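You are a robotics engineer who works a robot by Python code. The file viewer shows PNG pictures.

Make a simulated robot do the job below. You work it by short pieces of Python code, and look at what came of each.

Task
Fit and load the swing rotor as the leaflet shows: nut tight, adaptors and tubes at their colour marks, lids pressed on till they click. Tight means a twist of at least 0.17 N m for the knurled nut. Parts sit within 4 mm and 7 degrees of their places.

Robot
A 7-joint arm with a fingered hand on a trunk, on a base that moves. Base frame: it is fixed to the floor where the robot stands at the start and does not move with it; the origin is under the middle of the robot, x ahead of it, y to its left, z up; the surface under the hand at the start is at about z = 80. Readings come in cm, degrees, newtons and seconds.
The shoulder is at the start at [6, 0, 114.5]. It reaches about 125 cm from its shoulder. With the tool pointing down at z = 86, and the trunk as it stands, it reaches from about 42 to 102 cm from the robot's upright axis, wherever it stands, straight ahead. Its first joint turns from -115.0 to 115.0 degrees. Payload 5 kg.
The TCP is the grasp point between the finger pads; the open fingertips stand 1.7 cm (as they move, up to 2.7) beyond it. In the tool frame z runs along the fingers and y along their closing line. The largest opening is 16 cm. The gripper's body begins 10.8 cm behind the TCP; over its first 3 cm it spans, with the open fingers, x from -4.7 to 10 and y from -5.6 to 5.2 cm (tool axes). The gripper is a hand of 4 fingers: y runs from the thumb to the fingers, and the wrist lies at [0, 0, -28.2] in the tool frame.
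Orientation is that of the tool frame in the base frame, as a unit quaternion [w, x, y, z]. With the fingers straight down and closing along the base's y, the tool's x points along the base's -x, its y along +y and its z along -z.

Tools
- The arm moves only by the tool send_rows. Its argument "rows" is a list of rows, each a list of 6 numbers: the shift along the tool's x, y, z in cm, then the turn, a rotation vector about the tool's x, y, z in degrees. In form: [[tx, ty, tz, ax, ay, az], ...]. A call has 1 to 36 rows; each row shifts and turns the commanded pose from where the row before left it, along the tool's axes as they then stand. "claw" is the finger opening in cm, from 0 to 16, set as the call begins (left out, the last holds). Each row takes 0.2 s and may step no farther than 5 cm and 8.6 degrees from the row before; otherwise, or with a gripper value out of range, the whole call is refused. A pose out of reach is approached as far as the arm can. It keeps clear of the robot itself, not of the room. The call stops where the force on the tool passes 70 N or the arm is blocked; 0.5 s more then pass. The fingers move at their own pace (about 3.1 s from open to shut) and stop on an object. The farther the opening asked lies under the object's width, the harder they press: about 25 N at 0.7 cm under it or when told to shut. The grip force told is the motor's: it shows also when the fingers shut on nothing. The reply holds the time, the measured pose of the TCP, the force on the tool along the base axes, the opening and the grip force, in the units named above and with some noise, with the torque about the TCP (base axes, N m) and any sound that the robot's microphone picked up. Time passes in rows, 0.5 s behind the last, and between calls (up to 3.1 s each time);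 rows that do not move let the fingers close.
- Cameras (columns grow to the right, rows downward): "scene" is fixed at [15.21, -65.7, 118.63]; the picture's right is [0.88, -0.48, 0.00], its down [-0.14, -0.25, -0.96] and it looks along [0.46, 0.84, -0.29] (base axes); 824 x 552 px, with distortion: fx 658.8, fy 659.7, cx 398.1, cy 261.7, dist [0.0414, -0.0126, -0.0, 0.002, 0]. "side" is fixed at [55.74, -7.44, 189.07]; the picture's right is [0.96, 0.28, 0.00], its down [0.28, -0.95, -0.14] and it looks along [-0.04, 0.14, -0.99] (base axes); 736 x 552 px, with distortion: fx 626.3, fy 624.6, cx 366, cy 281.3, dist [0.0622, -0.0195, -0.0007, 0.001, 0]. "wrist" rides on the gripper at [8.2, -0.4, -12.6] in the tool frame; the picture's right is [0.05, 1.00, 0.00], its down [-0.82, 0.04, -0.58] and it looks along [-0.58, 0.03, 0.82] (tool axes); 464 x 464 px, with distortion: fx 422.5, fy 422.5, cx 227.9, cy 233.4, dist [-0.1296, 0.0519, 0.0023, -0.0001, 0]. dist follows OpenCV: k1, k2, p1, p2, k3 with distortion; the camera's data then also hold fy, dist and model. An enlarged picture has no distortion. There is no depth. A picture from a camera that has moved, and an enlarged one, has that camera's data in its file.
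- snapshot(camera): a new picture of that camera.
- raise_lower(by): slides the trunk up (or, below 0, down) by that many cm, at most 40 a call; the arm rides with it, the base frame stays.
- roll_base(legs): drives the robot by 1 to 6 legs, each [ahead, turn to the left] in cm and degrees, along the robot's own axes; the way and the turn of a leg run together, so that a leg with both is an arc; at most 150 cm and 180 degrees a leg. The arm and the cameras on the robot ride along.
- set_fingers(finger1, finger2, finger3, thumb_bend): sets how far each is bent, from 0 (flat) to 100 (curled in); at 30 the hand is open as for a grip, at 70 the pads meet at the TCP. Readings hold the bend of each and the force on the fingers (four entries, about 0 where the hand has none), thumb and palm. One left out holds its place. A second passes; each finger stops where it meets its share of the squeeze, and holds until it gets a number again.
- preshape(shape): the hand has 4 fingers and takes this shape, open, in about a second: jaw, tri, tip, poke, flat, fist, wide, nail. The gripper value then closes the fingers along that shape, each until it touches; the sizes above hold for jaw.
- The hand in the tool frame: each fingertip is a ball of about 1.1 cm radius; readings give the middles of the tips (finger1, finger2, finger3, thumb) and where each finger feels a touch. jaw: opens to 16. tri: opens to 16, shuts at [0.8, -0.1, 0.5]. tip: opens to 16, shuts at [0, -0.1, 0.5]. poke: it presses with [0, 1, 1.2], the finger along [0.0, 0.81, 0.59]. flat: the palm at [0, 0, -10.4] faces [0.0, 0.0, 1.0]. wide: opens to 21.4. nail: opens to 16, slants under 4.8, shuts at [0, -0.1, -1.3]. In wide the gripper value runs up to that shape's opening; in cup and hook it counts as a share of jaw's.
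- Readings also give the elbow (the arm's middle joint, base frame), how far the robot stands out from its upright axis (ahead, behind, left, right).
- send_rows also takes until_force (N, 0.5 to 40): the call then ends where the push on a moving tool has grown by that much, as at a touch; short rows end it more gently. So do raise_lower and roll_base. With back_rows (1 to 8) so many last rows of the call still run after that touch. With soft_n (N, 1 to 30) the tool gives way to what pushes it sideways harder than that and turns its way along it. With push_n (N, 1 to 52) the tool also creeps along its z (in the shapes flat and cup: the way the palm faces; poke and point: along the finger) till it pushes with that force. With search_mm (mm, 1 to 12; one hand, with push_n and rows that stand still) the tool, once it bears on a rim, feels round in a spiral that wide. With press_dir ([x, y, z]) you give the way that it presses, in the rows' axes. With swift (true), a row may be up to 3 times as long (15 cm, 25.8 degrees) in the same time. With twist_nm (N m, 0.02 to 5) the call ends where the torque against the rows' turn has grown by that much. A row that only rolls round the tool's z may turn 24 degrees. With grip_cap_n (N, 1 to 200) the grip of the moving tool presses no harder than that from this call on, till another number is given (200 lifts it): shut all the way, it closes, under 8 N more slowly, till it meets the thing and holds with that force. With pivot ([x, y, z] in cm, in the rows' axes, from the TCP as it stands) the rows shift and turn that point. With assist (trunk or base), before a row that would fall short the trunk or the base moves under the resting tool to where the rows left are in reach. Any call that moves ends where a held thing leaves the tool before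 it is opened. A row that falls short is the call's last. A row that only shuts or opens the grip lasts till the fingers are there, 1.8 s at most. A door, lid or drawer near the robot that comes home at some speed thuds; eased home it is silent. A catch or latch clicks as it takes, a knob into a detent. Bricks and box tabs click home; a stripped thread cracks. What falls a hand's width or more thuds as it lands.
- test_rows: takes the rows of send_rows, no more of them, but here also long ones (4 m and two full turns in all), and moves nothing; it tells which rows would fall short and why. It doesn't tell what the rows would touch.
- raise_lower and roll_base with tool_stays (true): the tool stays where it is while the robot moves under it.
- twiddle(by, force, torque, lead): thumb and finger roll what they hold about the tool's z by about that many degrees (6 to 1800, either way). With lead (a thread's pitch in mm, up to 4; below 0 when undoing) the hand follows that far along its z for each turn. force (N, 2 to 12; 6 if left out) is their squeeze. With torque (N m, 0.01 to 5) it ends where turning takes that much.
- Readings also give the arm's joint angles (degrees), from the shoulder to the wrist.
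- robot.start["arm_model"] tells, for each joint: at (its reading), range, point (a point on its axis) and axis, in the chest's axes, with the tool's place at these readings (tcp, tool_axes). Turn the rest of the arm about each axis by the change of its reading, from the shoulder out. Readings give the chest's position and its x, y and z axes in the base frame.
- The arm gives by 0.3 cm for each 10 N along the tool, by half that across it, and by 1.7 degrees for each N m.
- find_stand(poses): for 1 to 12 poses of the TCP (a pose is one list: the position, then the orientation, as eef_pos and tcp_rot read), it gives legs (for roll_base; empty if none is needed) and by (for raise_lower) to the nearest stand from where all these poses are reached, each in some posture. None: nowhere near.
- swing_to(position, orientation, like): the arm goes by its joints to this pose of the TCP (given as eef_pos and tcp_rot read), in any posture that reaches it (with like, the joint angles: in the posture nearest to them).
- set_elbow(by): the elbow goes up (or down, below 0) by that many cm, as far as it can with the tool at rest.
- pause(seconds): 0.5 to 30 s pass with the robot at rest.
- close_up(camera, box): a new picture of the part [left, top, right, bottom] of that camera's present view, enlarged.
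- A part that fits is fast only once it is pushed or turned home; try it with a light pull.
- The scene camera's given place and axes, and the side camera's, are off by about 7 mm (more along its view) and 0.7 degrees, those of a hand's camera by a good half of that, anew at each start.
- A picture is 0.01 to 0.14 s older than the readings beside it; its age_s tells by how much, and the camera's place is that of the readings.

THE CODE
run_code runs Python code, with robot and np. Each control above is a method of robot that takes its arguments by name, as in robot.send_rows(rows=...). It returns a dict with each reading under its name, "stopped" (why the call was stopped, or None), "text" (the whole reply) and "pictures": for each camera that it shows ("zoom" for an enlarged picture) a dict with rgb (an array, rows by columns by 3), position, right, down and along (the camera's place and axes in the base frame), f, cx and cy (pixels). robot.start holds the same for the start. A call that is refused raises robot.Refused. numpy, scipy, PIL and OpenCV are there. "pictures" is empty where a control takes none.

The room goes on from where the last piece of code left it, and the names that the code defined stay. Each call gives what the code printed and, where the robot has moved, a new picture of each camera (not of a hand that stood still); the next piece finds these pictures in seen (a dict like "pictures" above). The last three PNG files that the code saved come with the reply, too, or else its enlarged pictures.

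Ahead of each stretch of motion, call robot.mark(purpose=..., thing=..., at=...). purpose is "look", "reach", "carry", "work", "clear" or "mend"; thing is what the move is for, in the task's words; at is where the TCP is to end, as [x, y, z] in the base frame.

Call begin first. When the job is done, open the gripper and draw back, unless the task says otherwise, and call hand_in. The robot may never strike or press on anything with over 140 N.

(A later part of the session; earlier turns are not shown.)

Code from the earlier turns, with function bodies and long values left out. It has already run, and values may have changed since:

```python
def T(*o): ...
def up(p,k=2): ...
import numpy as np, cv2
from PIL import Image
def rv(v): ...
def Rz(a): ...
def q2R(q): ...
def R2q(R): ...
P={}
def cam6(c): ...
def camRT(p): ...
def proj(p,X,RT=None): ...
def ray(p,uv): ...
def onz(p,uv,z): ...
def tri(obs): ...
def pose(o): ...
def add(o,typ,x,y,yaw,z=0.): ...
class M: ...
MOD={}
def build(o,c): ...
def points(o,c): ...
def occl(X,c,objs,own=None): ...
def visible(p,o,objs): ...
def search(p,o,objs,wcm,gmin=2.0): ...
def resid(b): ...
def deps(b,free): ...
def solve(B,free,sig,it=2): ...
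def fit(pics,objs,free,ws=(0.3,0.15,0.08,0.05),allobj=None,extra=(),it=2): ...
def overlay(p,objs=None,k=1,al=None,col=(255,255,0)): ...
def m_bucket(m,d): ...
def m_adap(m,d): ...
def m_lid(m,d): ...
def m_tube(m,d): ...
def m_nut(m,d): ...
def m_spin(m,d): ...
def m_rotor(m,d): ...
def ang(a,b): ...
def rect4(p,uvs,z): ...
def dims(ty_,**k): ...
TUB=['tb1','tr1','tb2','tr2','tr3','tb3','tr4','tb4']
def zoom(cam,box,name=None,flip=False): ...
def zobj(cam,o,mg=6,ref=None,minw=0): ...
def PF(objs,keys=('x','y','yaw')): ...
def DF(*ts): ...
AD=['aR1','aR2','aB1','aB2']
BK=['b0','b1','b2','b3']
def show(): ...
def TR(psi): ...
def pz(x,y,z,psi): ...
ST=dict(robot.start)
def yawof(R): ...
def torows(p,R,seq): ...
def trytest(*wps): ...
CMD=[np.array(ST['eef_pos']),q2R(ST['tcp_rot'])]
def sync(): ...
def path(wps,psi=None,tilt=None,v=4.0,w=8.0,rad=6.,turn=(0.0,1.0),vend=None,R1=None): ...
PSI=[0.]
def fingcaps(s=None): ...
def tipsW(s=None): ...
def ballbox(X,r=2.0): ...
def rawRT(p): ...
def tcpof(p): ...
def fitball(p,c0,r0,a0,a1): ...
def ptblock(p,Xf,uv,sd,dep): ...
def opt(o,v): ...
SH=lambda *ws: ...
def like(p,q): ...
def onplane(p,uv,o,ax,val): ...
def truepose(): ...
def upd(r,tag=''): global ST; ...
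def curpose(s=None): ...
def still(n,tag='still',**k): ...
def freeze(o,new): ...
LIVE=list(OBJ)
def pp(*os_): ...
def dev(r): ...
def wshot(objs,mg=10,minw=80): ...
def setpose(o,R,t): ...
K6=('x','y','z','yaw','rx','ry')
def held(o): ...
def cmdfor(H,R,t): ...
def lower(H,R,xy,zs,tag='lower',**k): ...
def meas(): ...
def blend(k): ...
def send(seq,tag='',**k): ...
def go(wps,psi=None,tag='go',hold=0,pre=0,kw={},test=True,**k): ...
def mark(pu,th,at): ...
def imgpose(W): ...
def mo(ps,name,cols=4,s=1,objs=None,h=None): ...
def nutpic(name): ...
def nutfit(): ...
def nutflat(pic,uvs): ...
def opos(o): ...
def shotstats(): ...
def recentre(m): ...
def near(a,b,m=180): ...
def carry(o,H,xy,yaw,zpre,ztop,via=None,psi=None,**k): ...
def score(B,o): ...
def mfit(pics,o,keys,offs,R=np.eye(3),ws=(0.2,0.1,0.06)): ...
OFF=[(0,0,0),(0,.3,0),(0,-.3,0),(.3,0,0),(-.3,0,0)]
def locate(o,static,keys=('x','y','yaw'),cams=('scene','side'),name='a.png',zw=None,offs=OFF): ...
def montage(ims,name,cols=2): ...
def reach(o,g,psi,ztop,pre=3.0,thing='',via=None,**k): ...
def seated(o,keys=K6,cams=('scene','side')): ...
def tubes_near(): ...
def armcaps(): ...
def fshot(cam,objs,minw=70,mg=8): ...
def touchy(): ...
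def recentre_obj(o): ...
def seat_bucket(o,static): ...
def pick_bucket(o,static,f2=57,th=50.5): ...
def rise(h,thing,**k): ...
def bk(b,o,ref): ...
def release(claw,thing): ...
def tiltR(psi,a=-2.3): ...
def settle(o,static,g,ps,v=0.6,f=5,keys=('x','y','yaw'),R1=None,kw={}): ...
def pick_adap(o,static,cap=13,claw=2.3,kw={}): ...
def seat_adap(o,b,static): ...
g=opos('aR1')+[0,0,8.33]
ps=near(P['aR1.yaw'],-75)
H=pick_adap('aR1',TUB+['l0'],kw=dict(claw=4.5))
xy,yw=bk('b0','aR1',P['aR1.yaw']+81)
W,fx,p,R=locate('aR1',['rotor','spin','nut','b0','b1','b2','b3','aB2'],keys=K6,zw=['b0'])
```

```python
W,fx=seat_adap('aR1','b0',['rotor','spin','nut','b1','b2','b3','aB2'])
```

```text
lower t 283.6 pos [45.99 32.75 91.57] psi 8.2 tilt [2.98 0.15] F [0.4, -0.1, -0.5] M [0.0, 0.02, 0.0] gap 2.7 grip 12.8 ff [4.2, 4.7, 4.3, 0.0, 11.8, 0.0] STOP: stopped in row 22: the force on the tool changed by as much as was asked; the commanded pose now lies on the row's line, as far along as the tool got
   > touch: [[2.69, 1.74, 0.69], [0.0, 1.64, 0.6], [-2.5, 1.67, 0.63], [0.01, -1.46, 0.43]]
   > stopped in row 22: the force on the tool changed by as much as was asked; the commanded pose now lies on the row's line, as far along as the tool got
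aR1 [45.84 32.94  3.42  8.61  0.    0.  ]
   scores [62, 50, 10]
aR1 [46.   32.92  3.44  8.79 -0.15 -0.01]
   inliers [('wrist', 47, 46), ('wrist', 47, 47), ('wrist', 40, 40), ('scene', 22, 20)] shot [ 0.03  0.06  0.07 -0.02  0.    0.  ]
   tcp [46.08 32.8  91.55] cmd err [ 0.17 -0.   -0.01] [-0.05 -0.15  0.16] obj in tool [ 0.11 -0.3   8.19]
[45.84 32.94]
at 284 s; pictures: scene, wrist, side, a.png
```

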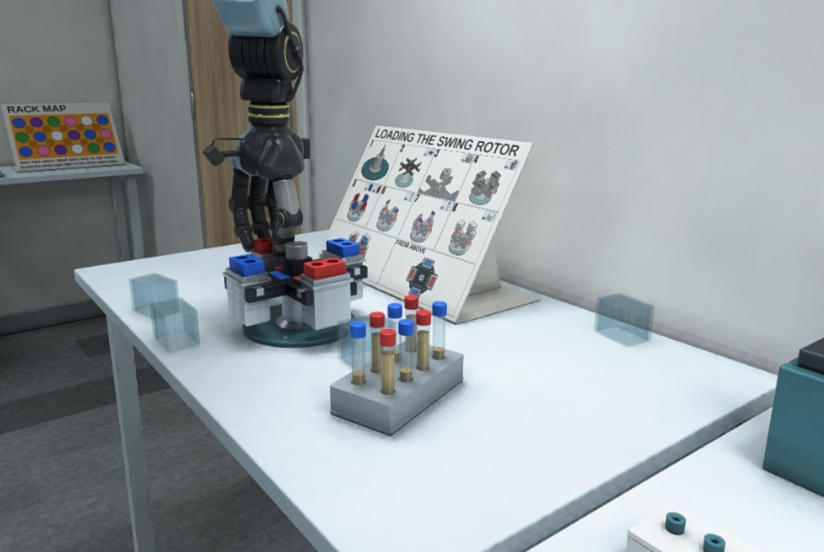

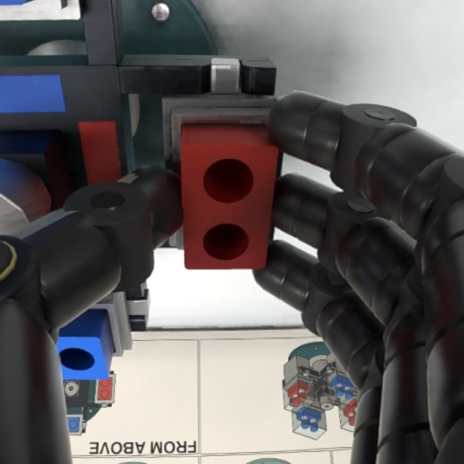

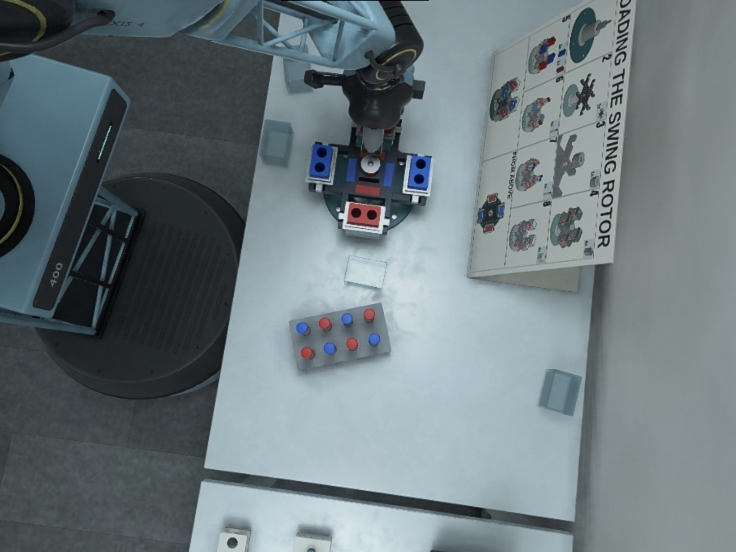

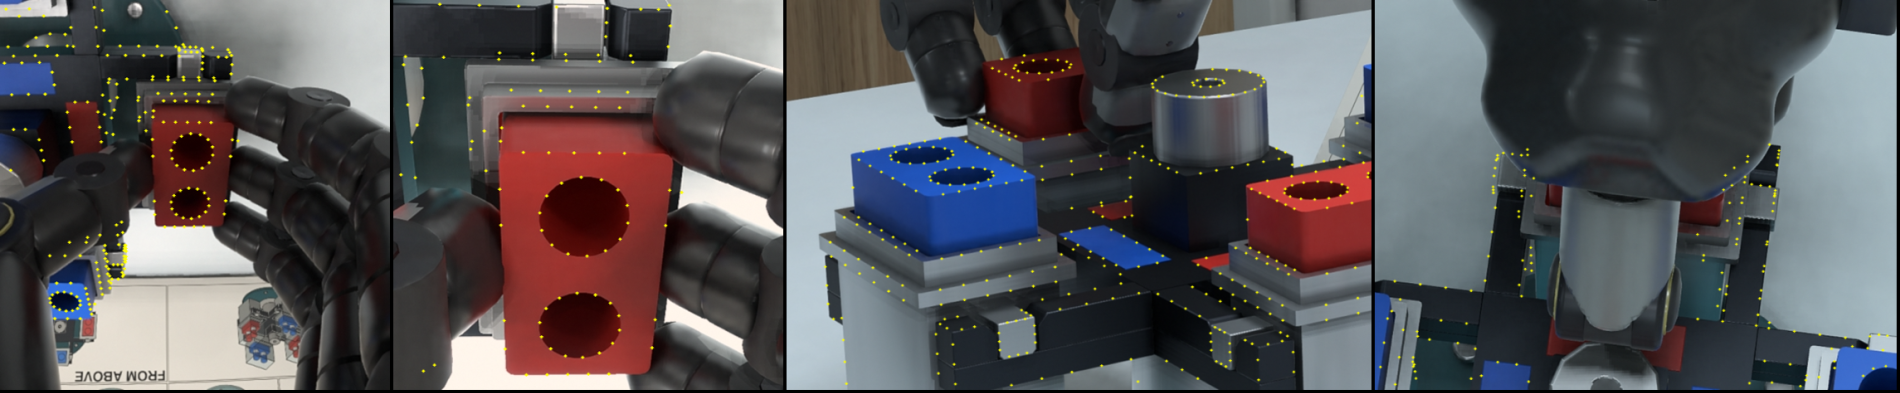

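```python
release(4.1,'red adaptor')
setpose('aR1',Rz(8.7),np.array([45.98,32.92,P['table']+3.4]))
rise(5.5,'red adaptor')
upd(robot.preshape(shape='tip'),'tip')
def tubeg(o): return opos(o)+[0,0,P['tube:h']-0.17]
g=tubeg('tr2');ps=69.5;c=CMD[0].copy();mark('reach','red tube',g)
go([(c[0]+1.5,c[1]-6,98),(g[0],g[1],97.5),g+[0,0,2.6]],ps,R1=tiltR(ps,-3),v=3.4,rad=5,turn=(0.05,0.85),hold=1,kw=dict(claw=2.9,grip_cap_n=8));print(ST['fingertips'],ST['joint angles'])
def survey(objs,keys=K6):
    f=[p for o in objs for p in fshot('scene',[o])+fshot('side',[o])]
    B,sd=fit(f,objs,PF(objs,keys),ws=(0.2,0.1,0.05));pp(*objs);return f
f=survey(['rotor']+BK+AD)
W,fx,p,R=locate('tr2',[t for t in TUB if t!='tr2']+['l0'],keys=('x','y'));CMD[0],CMD[1]=p,R
mo(f[:2],'b.png',2,h=600)
```

```text
open t 284.9 pos [45.99 32.7  91.53] psi 8.2 tilt [3.1  0.16] F [-0.2, 0.4, 0.0] M [0.01, 0.0, 0.01] gap 4.12 grip 0.1 ff [0.1, 0.1, 0.0, 0.0, 0.0, 0.0]  
   > mean force: [0.09, 0.2, 0.49]
    err [-0.12 -0.06 -0.02] [ 0.06 -0.01 -0.07]
rise[5] t 286.4 pos [45.98 32.81 97.02] psi 8.2 tilt [3.04 0.07] F [-0.1, 0.2, 0.5] M [0.01, 0.02, -0.01] gap 4.12 grip 0.0 ff [0.1, 0.0, 0.0, 0.1, 0.1, 0.0]  
    err [-0.06  0.02 -0.02] [ 0.   -0.05 -0.05]
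tip t 287.3 pos [45.98 32.8  97.01] psi 8.2 tilt [3.06 0.11] F [0.2, -1.1, -0.3] M [0.03, -0.02, -0.01] gap 15.9 grip 0.0 ff [0.0, 0.1, 0.0, 0.0, 0.1, 0.0]  
go[14] t 290.6 pos [53.51  2.24 93.09] psi 69.4 tilt [0.85 2.84] F [0.0, -0.2, -0.5] M [-0.01, -0.02, 0.04] gap 3.0 grip 0.1 ff [0.1, 0.0, 0.0, 0.1, 0.1, 0.0]  
    err [-0.09  0.01  0.23] [-0.18 -0.03 -0.  ]
[[3.01, 12.39, -1.39], [0.08, 2.5, 0.57], [-3.0, 12.46, -1.48], [-0.03, -2.78, 0.44]] [24.2, 31.5, 31.6, 117.5, -23.4, 40.2, -136.9]
rotor [ 47.14  25.05   6.83 -81.36   0.15  -0.07]
b0 [45.93 32.94  3.    8.91  0.19  0.26]
b1 [ 39.17  23.8    3.   -81.42  -0.16   0.05]
b2 [48.35 17.12  3.    8.53 -0.04 -0.05]
b3 [54.96 26.32  2.97 98.71 -0.65  0.09]
aR1 [45.95 32.93  3.4   9.59  0.12  0.03]
aR2 [48.52 17.19  3.36  8.25  0.1  -1.12]
aB1 [39.23 23.79  3.4  98.59  0.02 -0.15]
aB2 [55.14 26.39  3.43 98.61  0.34 -0.72]
   scores [59, 59, 38, 12, 12]
tr2 [53.61  2.13  0.    0.    0.    0.  ]
   inliers [('wrist', 43, 34), ('wrist', 43, 40), ('scene', 39, 34)] shot [-0.12 -0.09 -0.1   0.02 -0.04 -0.01]
   tcp [53.6   2.07 93.11] cmd err [ 0.03 -0.04  0.11] [-0.17  0.01 -0.06] obj in tool [-0.11 -0.66 13.18]
at 291 s; pictures: scene, wrist, side, a.png, b.png
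```

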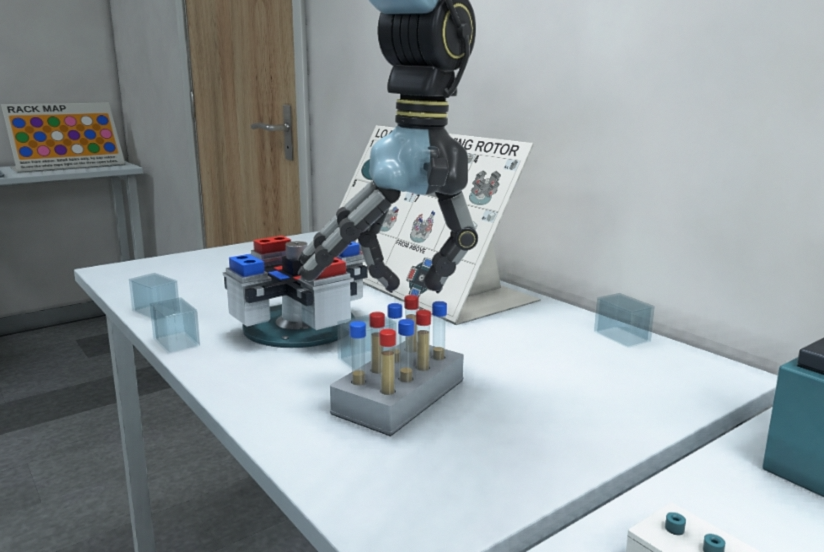

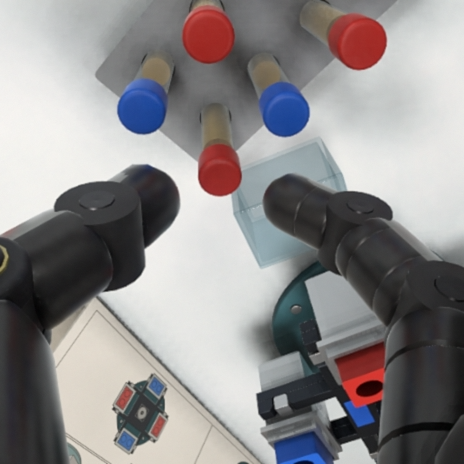

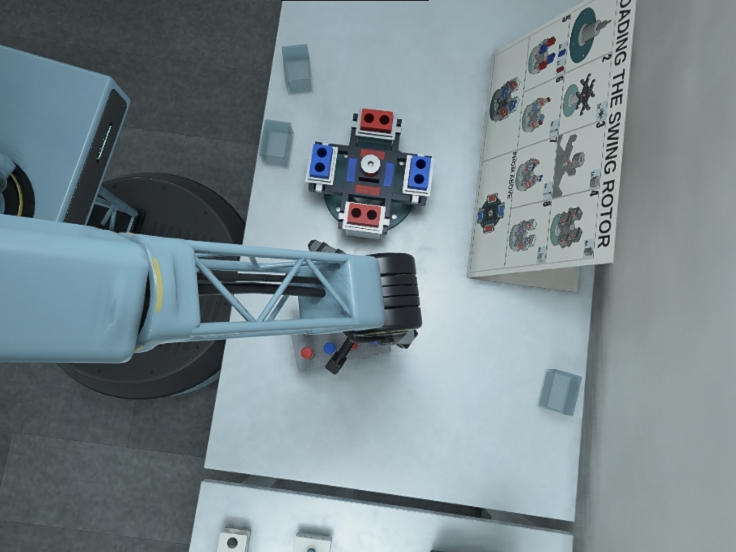

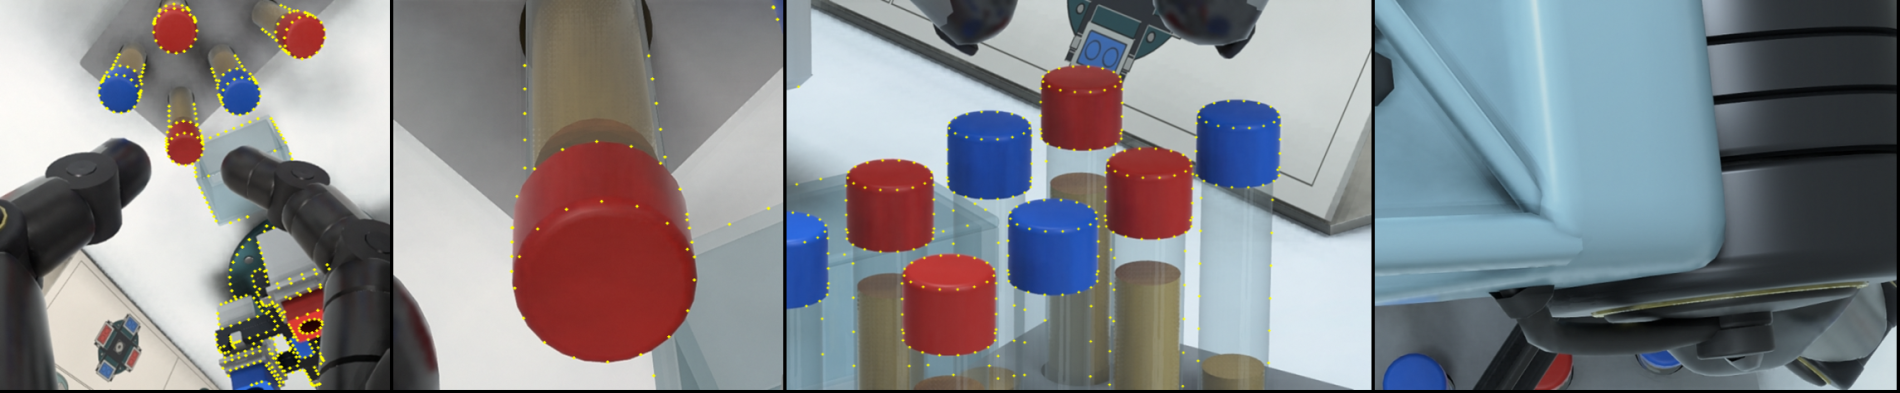

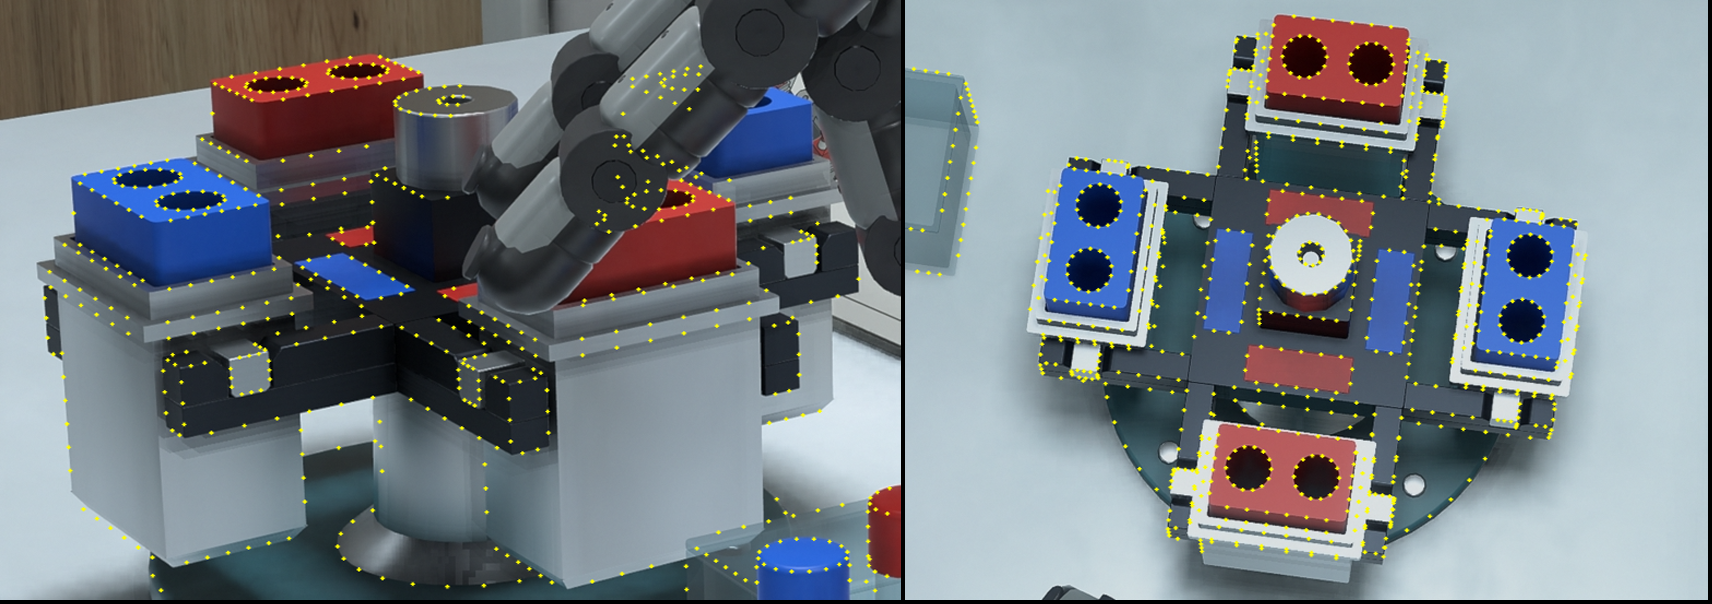

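```python
ps_=[robot.snapshot(camera=c)['pictures'][c] for c in('scene','side','wrist')]
for c,p_ in zip('abc',ps_): Image.fromarray(p_['rgb']).save(c+'.png')
print(LIVE)
```

```text
['spin', 'rotor', 'nut', 'b1', 'b2', 'b3', 'b0', 'aR1', 'aR2', 'aB1', 'aB2', 'l0', 'l1', 'l2', 'l3', 'tb1', 'tr1', 'tb2', 'tr2', 'tr3', 'tb3', 'tr4', 'tb4']
at 291 s; pictures: a.png, b.png, c.png
```

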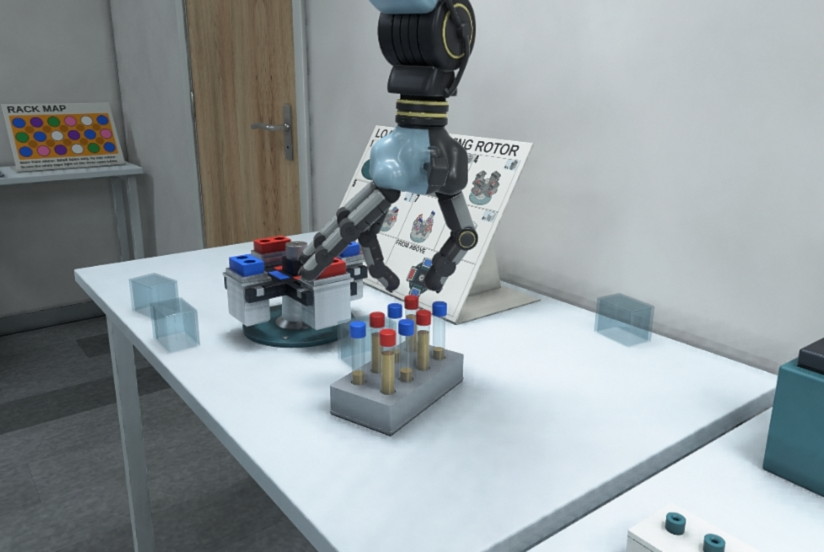

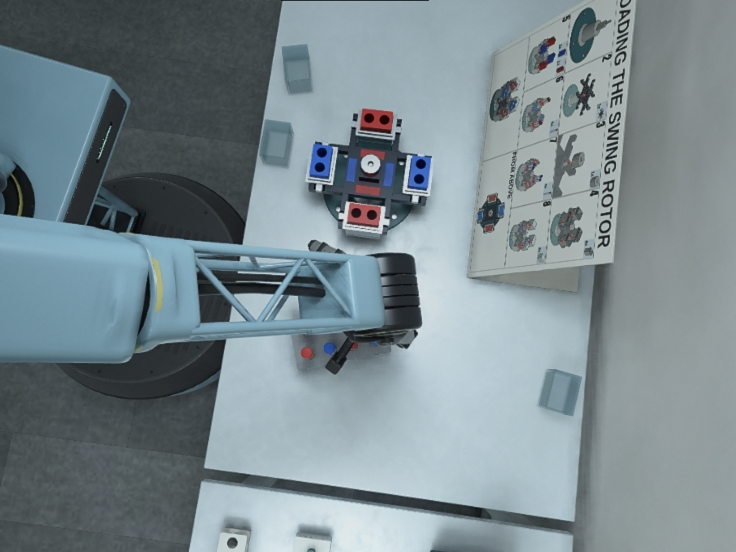

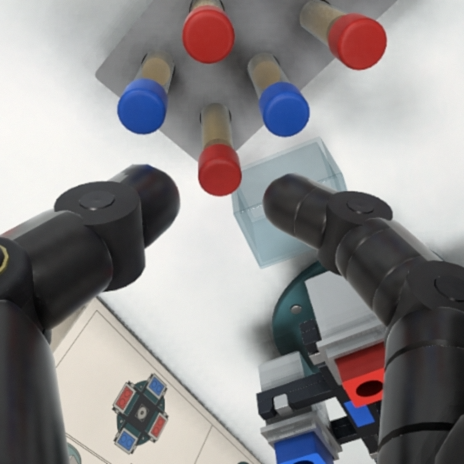

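```python
TST=['tb2','tr4','tr1','tb3','tr3']
g=tubeg('tr2');print(g)
W,fx=settle('tr2',TST,g,69.5,keys=('x','y'),R1=tiltR(69.5,-3))
print(ST['text'])
```

```text
[53.61  2.13 90.3 ]
go[7] t 292.3 pos [53.53  2.12 90.15] psi 69.5 tilt [0.82 2.79] F [-0.1, -0.5, 0.5] M [0.01, 0.04, 0.01] gap 2.97 grip 0.1 ff [0.0, 0.0, 0.0, 0.1, 0.0, 0.0]  
    err [-0.   -0.09 -0.13] [-0.17  0.02  0.01]
   scores [62]
tr2 [53.6   2.12  0.    0.    0.    0.  ]
   inliers [('wrist', 43, 37), ('wrist', 43, 38), ('scene', 39, 35)] shot [-0.1   0.08 -0.04 -0.01 -0.02  0.  ]
   tcp [53.65  2.13 90.22] cmd err [ 0.04  0.03 -0.03] [-0.16 -0.05 -0.05] obj in tool [-0.01 -0.48 10.3 ]
time_s: 292.3
eef_pos: [53.68, 1.97, 90.21]
tcp_rot: [-0.016, -0.57, 0.821, 0.021]
ft_force: [-0.1, -0.5, 0.5]
ft_torque: [0.01, 0.04, 0.01]
finger_gap: 2.97
grip_force: 0.1
shape: tip
bend: [2.0, 63.0, 2.0, 62.0]
finger forces: [0.0, 0.0, 0.0, 0.1, 0.0, 0.0]
fingertips: [[3.01, 12.46, -1.57], [0.08, 2.5, 0.57], [-3.0, 12.46, -1.48], [0.07, -2.73, 0.43]]
joint angles: [22.7, 34.1, 29.9, 117.7, -25.5, 37.5, -135.2]
elbow: [27.57, -9.99, 153.8]
joints allow a turn about the tool's z of: [360.0, -70.0]
trunk travel left (down, up): [-50.1, 48.9]
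robot x, y, heading: [-7.7, -0.07, 0.1]
stands out: [69.9, 31.0, 35.0, 35.0]
chest position: [-8.02, 0.05, 114.52]
chest axes: [[1.0, 0.0009, -0.0001], [-0.0009, 1.0, -0.0001], [0.0001, 0.0001, 1.0]]
at 292 s; pictures: scene, wrist, side, a.png
```

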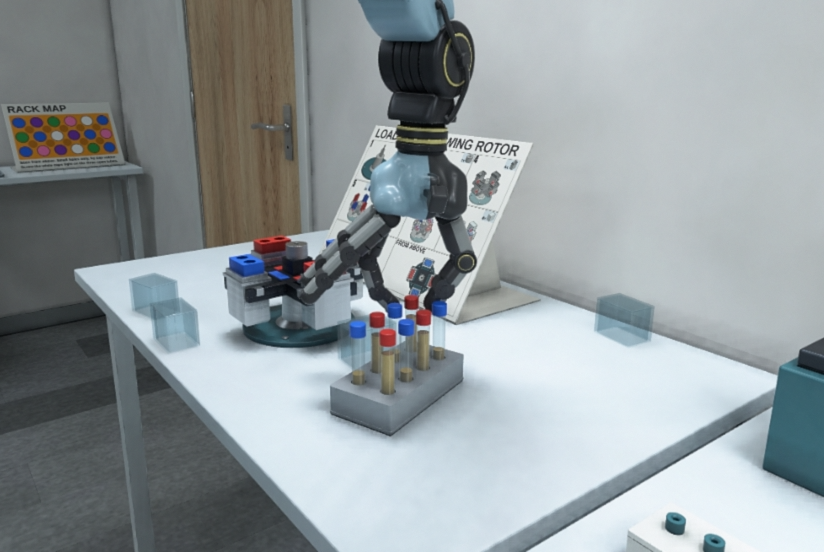

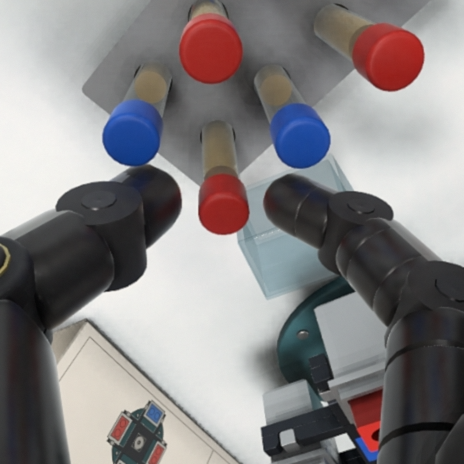

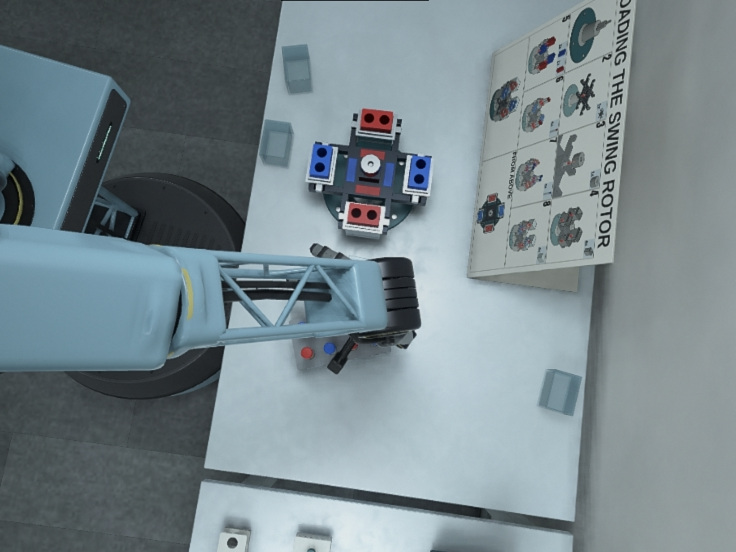

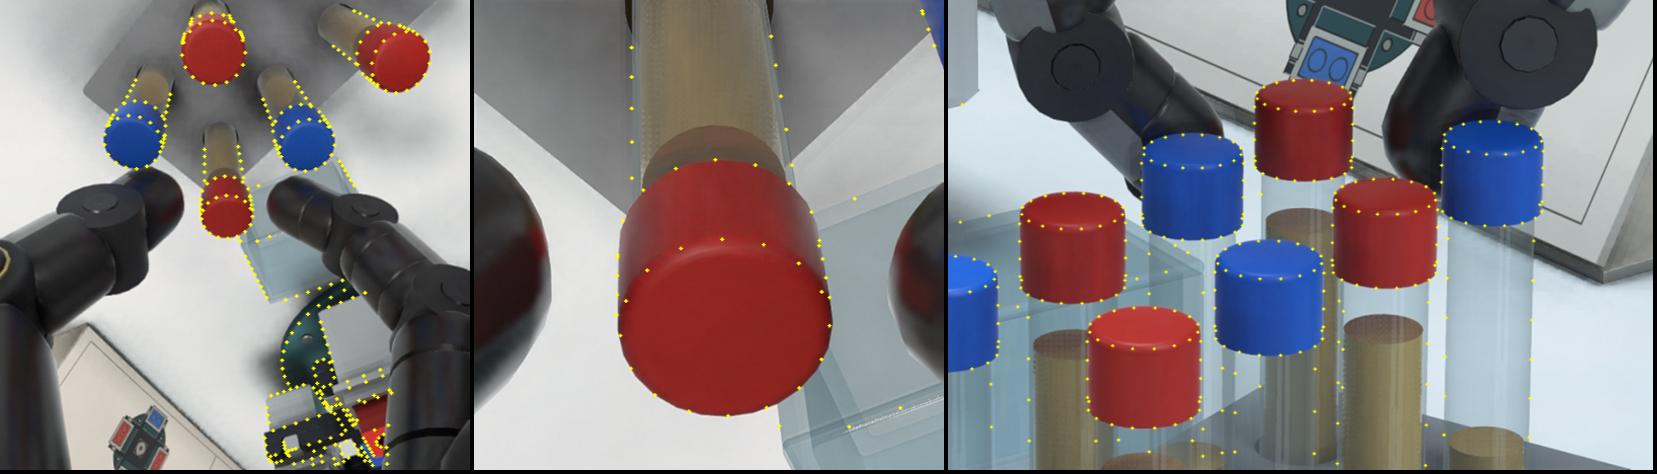

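```python
still(2,'close',claw=0.9,grip_cap_n=8);print(touchy(),ST['fingertips'],ST['bend'])
W,fx,p,R=locate('tr2',TST,keys=K6,cams=('scene',),offs=OFF[:1])
```

```text
close t 294.0 pos [53.54  2.12 90.18] psi 69.5 tilt [0.81 2.75] F [0.2, 0.2, 0.0] M [0.02, 0.0, -0.03] gap 1.53 grip 8.4 ff [0.0, 6.7, 0.0, 0.1, 6.7, 0.0]  
   > mean force: [-0.24, 0.13, -0.01]
   > touch: [-, [0.1, 0.95, 0.47], -, [-0.11, -0.79, 0.36]]
    err [-0.04 -0.09 -0.02] [ 0.03 -0.03  0.06]
[None, [0.1, 0.95, 0.47], None, [-0.11, -0.79, 0.36]] [[3.04, 10.43, -0.04], [-0.02, 1.81, 0.5], [-2.97, 10.45, -0.03], [0.0, -1.92, 0.43]] [20.0, 67.0, 20.0, 66.0]
   scores [31]
tr2 [53.66  2.16  0.07  0.    0.14 -0.68]
   inliers [('wrist', 23, 20), ('wrist', 23, 21), ('scene', 20, 18)] shot [-0.1   0.07 -0.04 -0.01 -0.02 -0.01]
   tcp [53.66  2.12 90.24] cmd err [0.02 0.03 0.03] [-0.03 -0.03 -0.01] obj in tool [-0.07 -0.49 10.24]
at 294 s; pictures: scene, wrist, side, a.png
```

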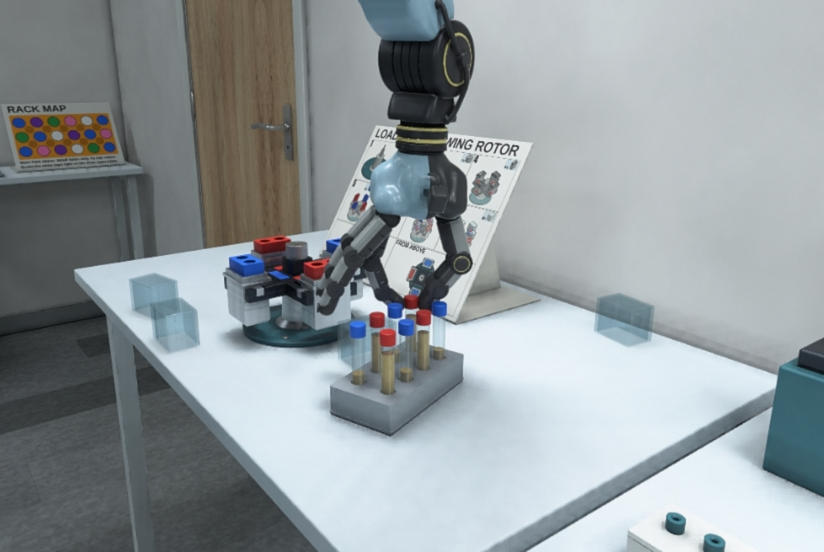

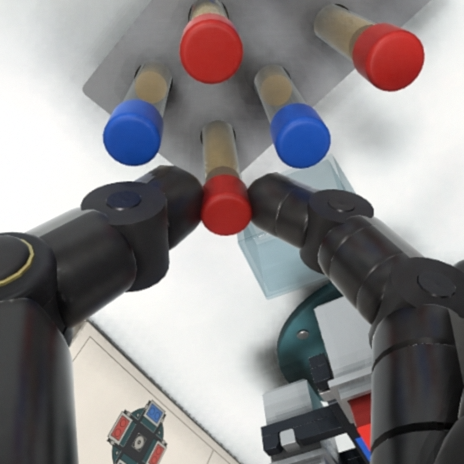

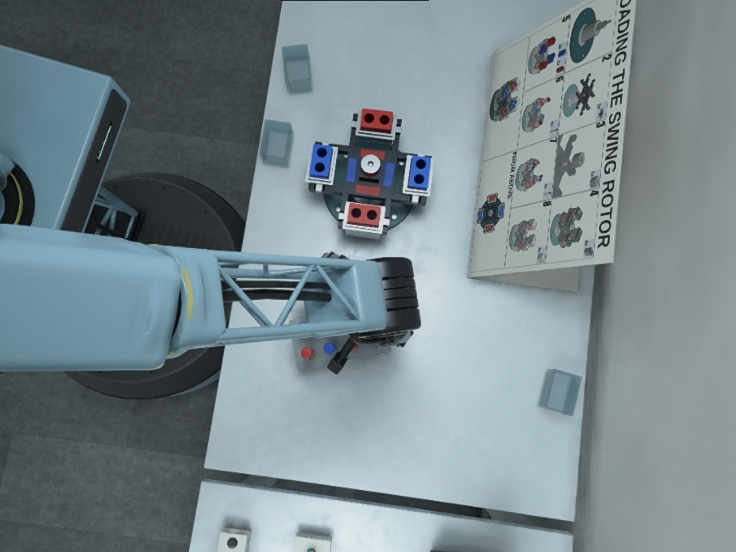

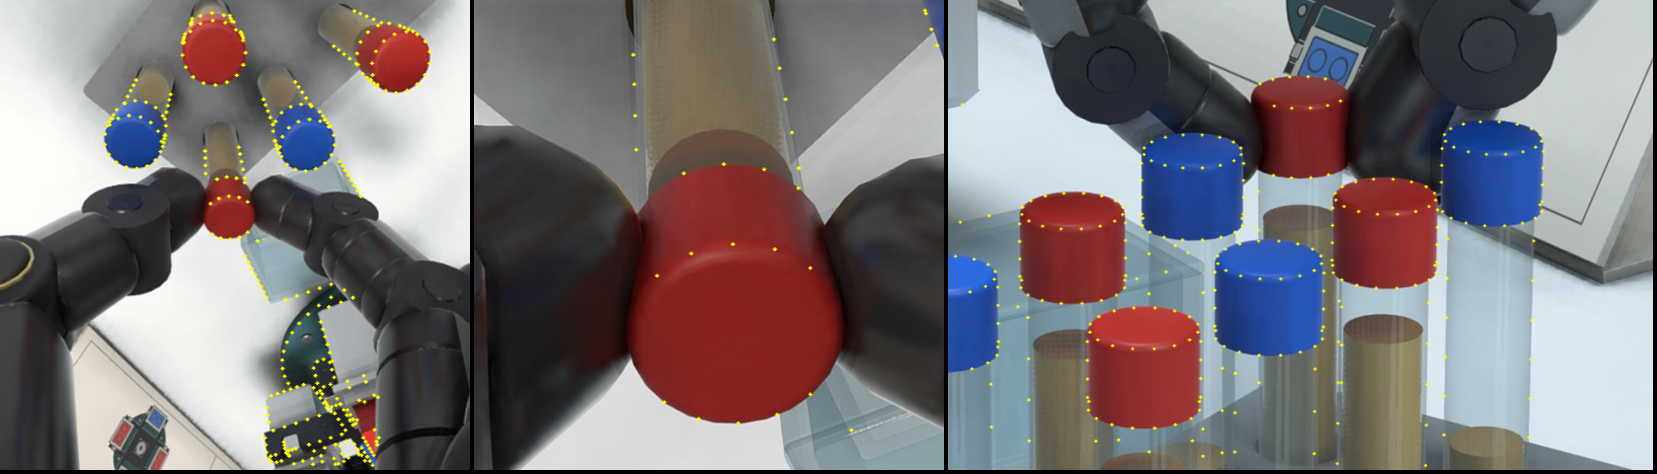

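```python
for a in ['aR1','aR2','aB1','aB2']:
    P[a+'.z']=3.4;P[a+'.rx']=P[a+'.ry']=0.
for b in ['b0','b1','b2','b3']:
    P[b+'.z']=3.0;P[b+'.rx']=P[b+'.ry']=0.
f=survey(['aR1','aR2','aB1','aB2','b0','b1','b2','b3'],keys=('x','y','yaw'))
def hole(a,s):
    R,t=pose(a);return (t+R@np.array([s*P['adap:s'],0,P['adap:h']]))
for a in ['aR1','aR2','aB1','aB2']: print(a,hole(a,1),hole(a,-1))
o='tr2';H=held(o);h=hole('aR1',1)
mark('carry','red tube',[h[0],h[1],P['table']+3.4+10.1])
r=carry(o,H,h[:2],P[o+'.yaw']+25-PSI[0],12.3,15.0,v=3.2,rad=5,turn=(0.2,0.85))
print(touchy())
p1=zoom('scene',[220,120,360,300],'a.png');p2=zoom('wrist',[130,60,330,260],'b.png')
```

```text
aR1 [45.95 32.91  3.4   9.57  0.    0.  ]
aR2 [48.36 17.16  3.4   8.46  0.    0.  ]
aB1 [39.21 23.79  3.4  98.6   0.    0.  ]
aB2 [55.04 26.36  3.4  98.63  0.    0.  ]
b0 [45.96 32.92  3.    8.78  0.    0.  ]
b1 [ 39.18  23.83   3.   -81.43   0.     0.  ]
b2 [48.35 17.13  3.    8.57  0.    0.  ]
b3 [54.98 26.39  3.   98.61  0.    0.  ]
aR1 [47.18 33.12 91.71] [44.72 32.71 91.71]
aR2 [49.6  17.35 91.71] [47.12 16.98 91.71]
aB1 [39.02 25.03 91.71] [39.39 22.55 91.71]
aB2 [54.85 27.59 91.71] [55.22 25.12 91.71]
go[18] t 297.8 pos [ 47.03  32.91 102.47] psi 25.0 tilt [3.06 2.01] F [0.1, -0.3, -1.2] M [0.01, 0.02, -0.01] gap 1.51 grip 7.6 ff [0.0, 6.8, 0.0, 0.0, 6.5, 0.0]  
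   > touch: [-, [0.01, 0.94, 0.47], -, [-0.09, -0.79, 0.32]]
    err [-0.08 -0.09  0.01] [0.16 0.03 0.05]
[None, [0.01, 0.94, 0.47], None, [-0.09, -0.79, 0.32]]
at 298 s; pictures: scene, wrist, side, a.png, b.png
```

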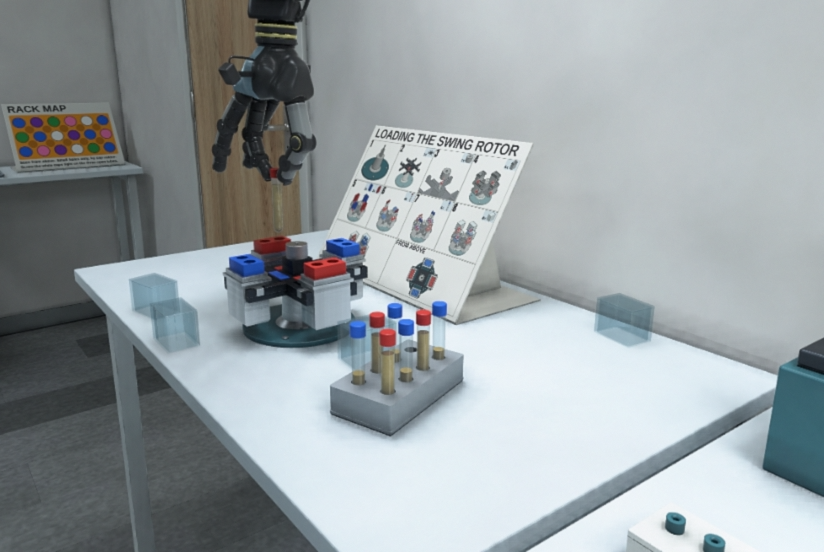

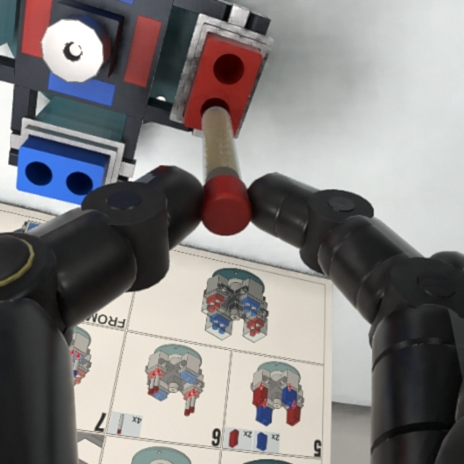

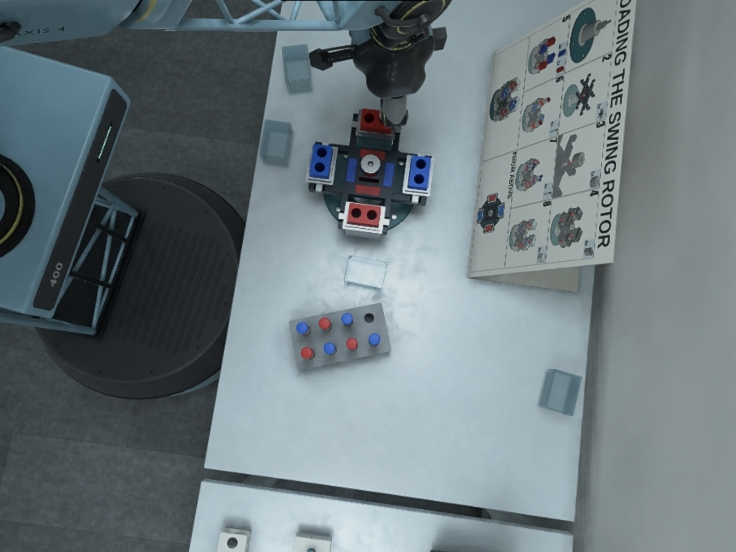

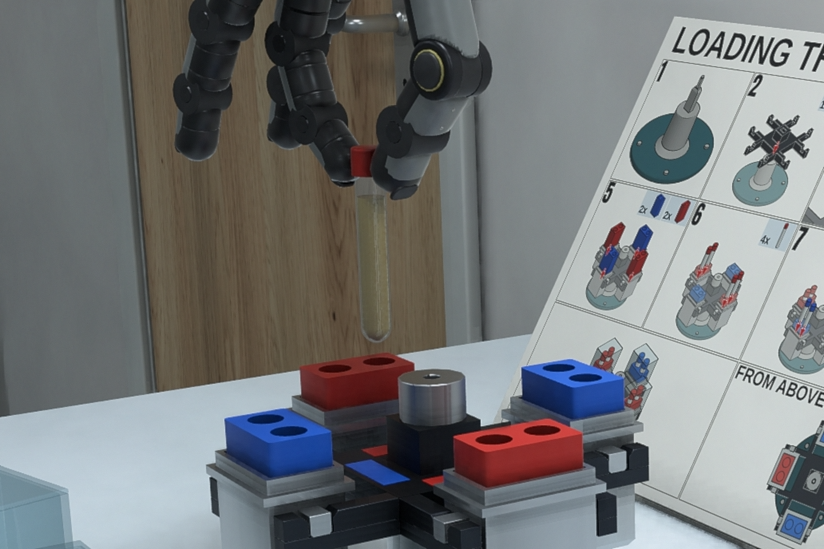

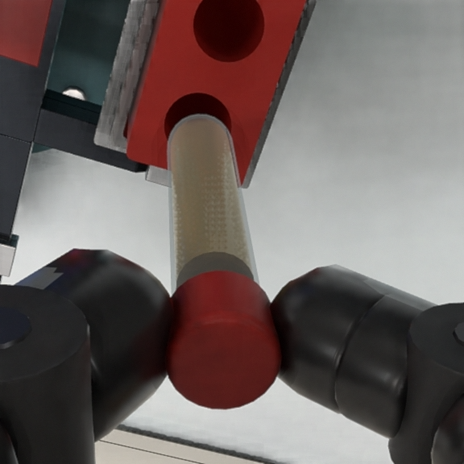

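```python
def m_tube(m,d):
    m.circ(d('r')-0.03,d('h')-0.03,n=16);m.circ(d('r'),d('c0'),n=16);m.cyl(d('r'),d('c0'),d('h')-.1,n=4)
    rb=d('rb');zc=d('b')+rb;m.cyl(rb,zc-0.8,d('c0')+0.8,n=14);m.can(d('r'),d('c0'),d('h'));m.can(rb-0.1,zc,d('c0'))
    c=np.array([0,0,zc]);v=m.c-c;D=np.linalg.norm(v);v=v/D;e1=np.cross(v,[0,0,1.]);e1/=np.linalg.norm(e1);e2=np.cross(v,e1)
    if e2[2]>0: e2=-e2
    k=rb/D;a=np.linspace(0.2,np.pi-0.2,9)[:,None]
    m.p.append(c+v*rb*k+rb*np.sqrt(1-k*k)*(np.cos(a)*e1+np.sin(a)*e2));m.t.append(-np.sin(a)*e1+np.cos(a)*e2)
MOD['tube']=m_tube;P['tube:b']=0.55
def m_rack(m,d):
    m.rect(d('l'),d('w'),d('h'));m.box(d('l'),d('w'),0,d('h'))
MOD['rack']=m_rack;P['rack:l']=15.6;P['rack:w']=8.4;P['rack:h']=3.7
add('rack','rack',49.73,-2.16,27.5);LIVE.append('rack')
o='tr2'
W=wshot([o,'aR1']);fx=fshot('scene',[o])+fshot('scene',['aR1'])
fit(W,['aR1','b0','nut','aB2','rotor'],SH(W),ws=(0.25,0.12))
B,sd=fit(W+fx,[o,'aR1','b0','nut','aB2'],PF([o],K6)+SH(W)+['tube:b'],ws=(0.3,0.15,0.08,0.05));pp(o);print(P['tube:b'],sd)
print([(b['p']['cam'],b['o'],b['nv'],int((abs(resid(b))<0.04).sum())) for b in B])
mo(W+fx[:1],'a.png',4,h=470)
def tip(o):
    R,t=pose(o);return t+R@np.array([0,0,P['tube:b']])
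print(tip(o),hole('aR1',1),imgpose(W)[0],CMD[0])
f=fshot('side',['rack'])+fshot('scene',['rack']);B,sd=fit(f,['rack'],PF(['rack'])+['rack:l','rack:w','rack:h'],ws=(0.8,0.4,0.2,0.1));pp('rack');print([P['rack:'+k] for k in 'lwh']);mo(f,'b.png',2,h=470)
```

```text
tr2 [ 47.09  33.06  12.27 -44.45   0.07   0.35]
0.5773533547155568 {'tr2.x': np.float64(0.015058195292516228), 'tr2.y': np.float64(0.017269351317339726), 'tr2.z': np.float64(0.02989441461213755), 'tr2.rx': np.float64(0.19532580506367272), 'tr2.ry': np.float64(0.1655293716467919), 's67.c0': np.float64(0.02632836667631085), 's67.c1': np.float64(0.026060055252460527), 's67.c2': np.float64(0.028537410661497144), 's67.c3': np.float64(0.05872735080878103), 's67.c4': np.float64(0.05896939621368443), 's67.c5': np.float64(0.05485664857618546), 'tube:b': np.float64(0.03642716214649695)}
[('wrist', 'tr2', 46, 33), ('wrist', 'aR1', 43, 39), ('wrist', 'b0', 58, 37), ('wrist', 'nut', 34, 26), ('wrist', 'aB2', 36, 34), ('wrist', 'tr2', 46, 42), ('wrist', 'aR1', 11, 11), ('wrist', 'b0', 9, 9), ('wrist', 'tr2', 22, 22), ('wrist', 'aR1', 43, 43), ('wrist', 'b0', 49, 44), ('scene', 'tr2', 45, 41), ('scene', 'aR1', 21, 21), ('scene', 'tr2', 7, 7), ('scene', 'aR1', 53, 53), ('scene', 'b0', 16, 16), ('scene', 'nut', 34, 32), ('scene', 'aB2', 3, 3)]
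[47.09 33.06 92.76] [47.18 33.12 91.71] [ 47.21  32.95 102.46] [ 47.19  32.98 102.45]
rack [49.73 -2.18  0.   27.58  0.    0.  ]
[np.float64(16.01655504273476), np.float64(8.444175555134324), np.float64(3.5922541128074394)]
at 298 s; pictures: a.png, b.png
```

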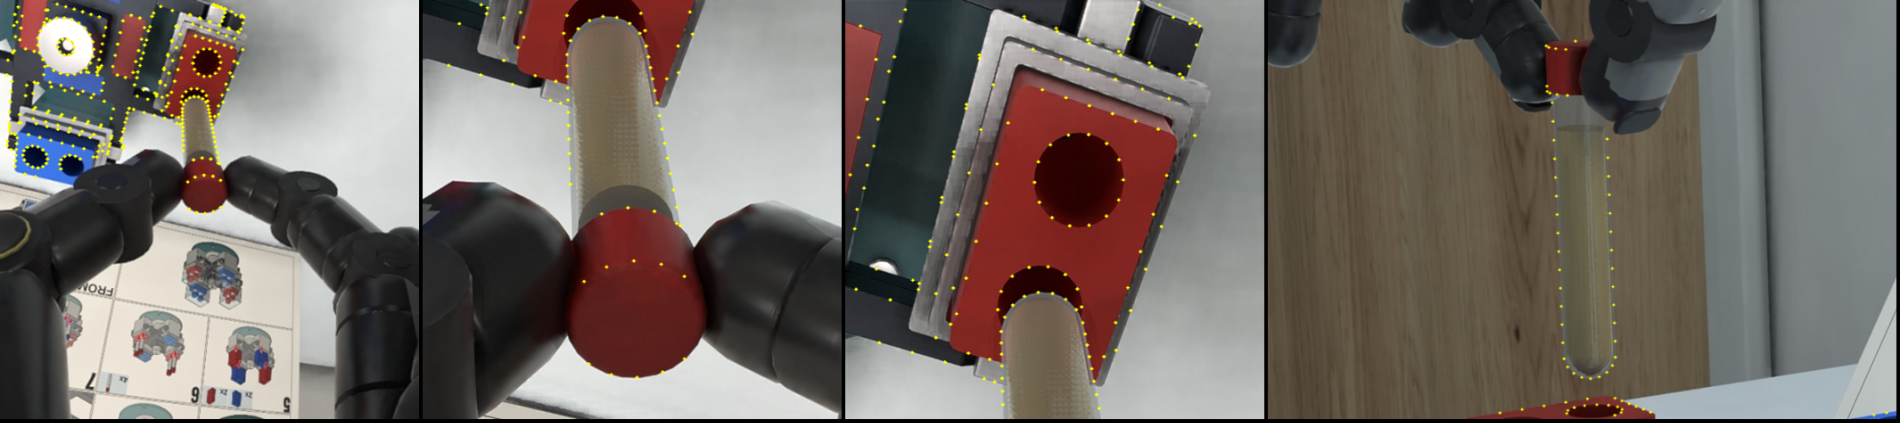

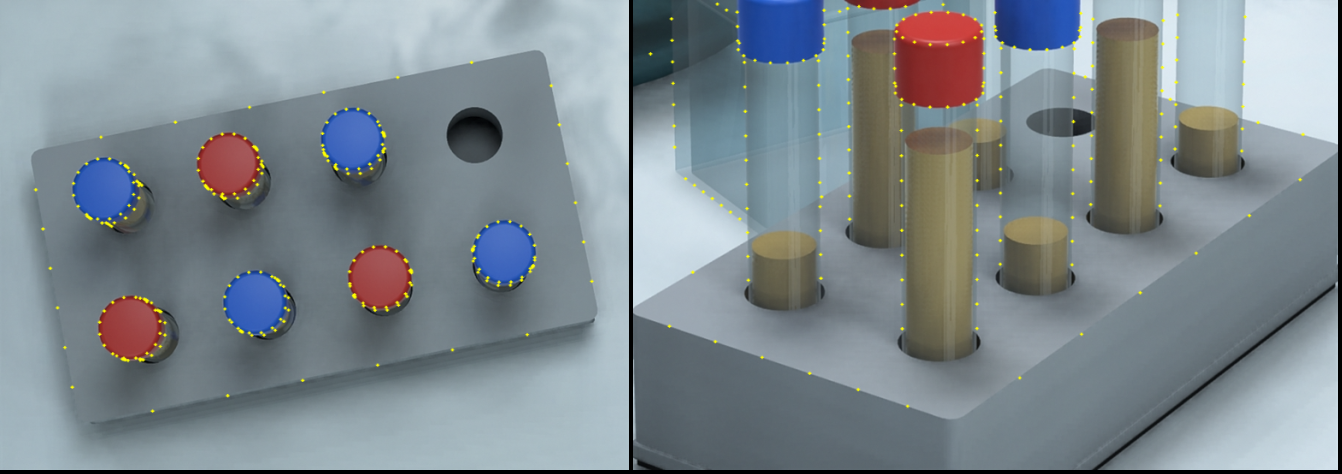

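```python
p,R=imgpose(W);CMD[0],CMD[1]=p,R
H=held(o);h=hole('aR1',1)
zs=[12.1,11.7]+list(np.arange(11.2,4.2,-0.5))+list(np.arange(4.3,2.95,-0.2))
r=lower(H,Rz(P[o+'.yaw']),h[:2],zs,until_force=3.5)
setpose(o,CMD[1]@H[0],CMD[0]+CMD[1]@H[1]);pp(o);print(touchy())
W,fx,p,R=locate(o,['aR1','b0','nut'],keys=('x','y','z'),cams=('scene',),offs=OFF[:1])
```

```text
lower t 303.0 pos [46.96 33.26 93.67] psi 25.1 tilt [3.17 1.97] F [0.1, 0.5, 2.1] M [-0.02, 0.0, 0.0] gap 1.53 grip 7.5 ff [0.1, 7.3, 0.0, 0.0, 7.5, 0.0] STOP: stopped in row 23: the force on the tool changed by as much as was asked; the commanded pose now lies on the row's line, as far along as the tool got
   > touch: [-, [0.14, 1.03, 0.6], -, [-0.13, -0.75, 0.39]]
   > stopped in row 23: the force on the tool changed by as much as was asked; the commanded pose now lies on the row's line, as far along as the tool got
tr2 [ 47.18  33.12   3.48 -44.45   0.    -0.  ]
[None, [0.14, 1.03, 0.6], None, [-0.13, -0.75, 0.39]]
   scores [13]
tr2 [ 47.16  33.28   3.39 -44.45   0.    -0.  ]
   inliers [('wrist', 13, 13), ('wrist', 13, 13), ('scene', 12, 6)] shot [-0.2   0.09  0.03 -0.03 -0.05 -0.01]
   tcp [47.15 33.12 93.69] cmd err [-0.09  0.1   0.02] [0.15 0.31 0.02] obj in tool [-0.15 -0.52 10.37]
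at 303 s; pictures: scene, wrist, side, a.png
```

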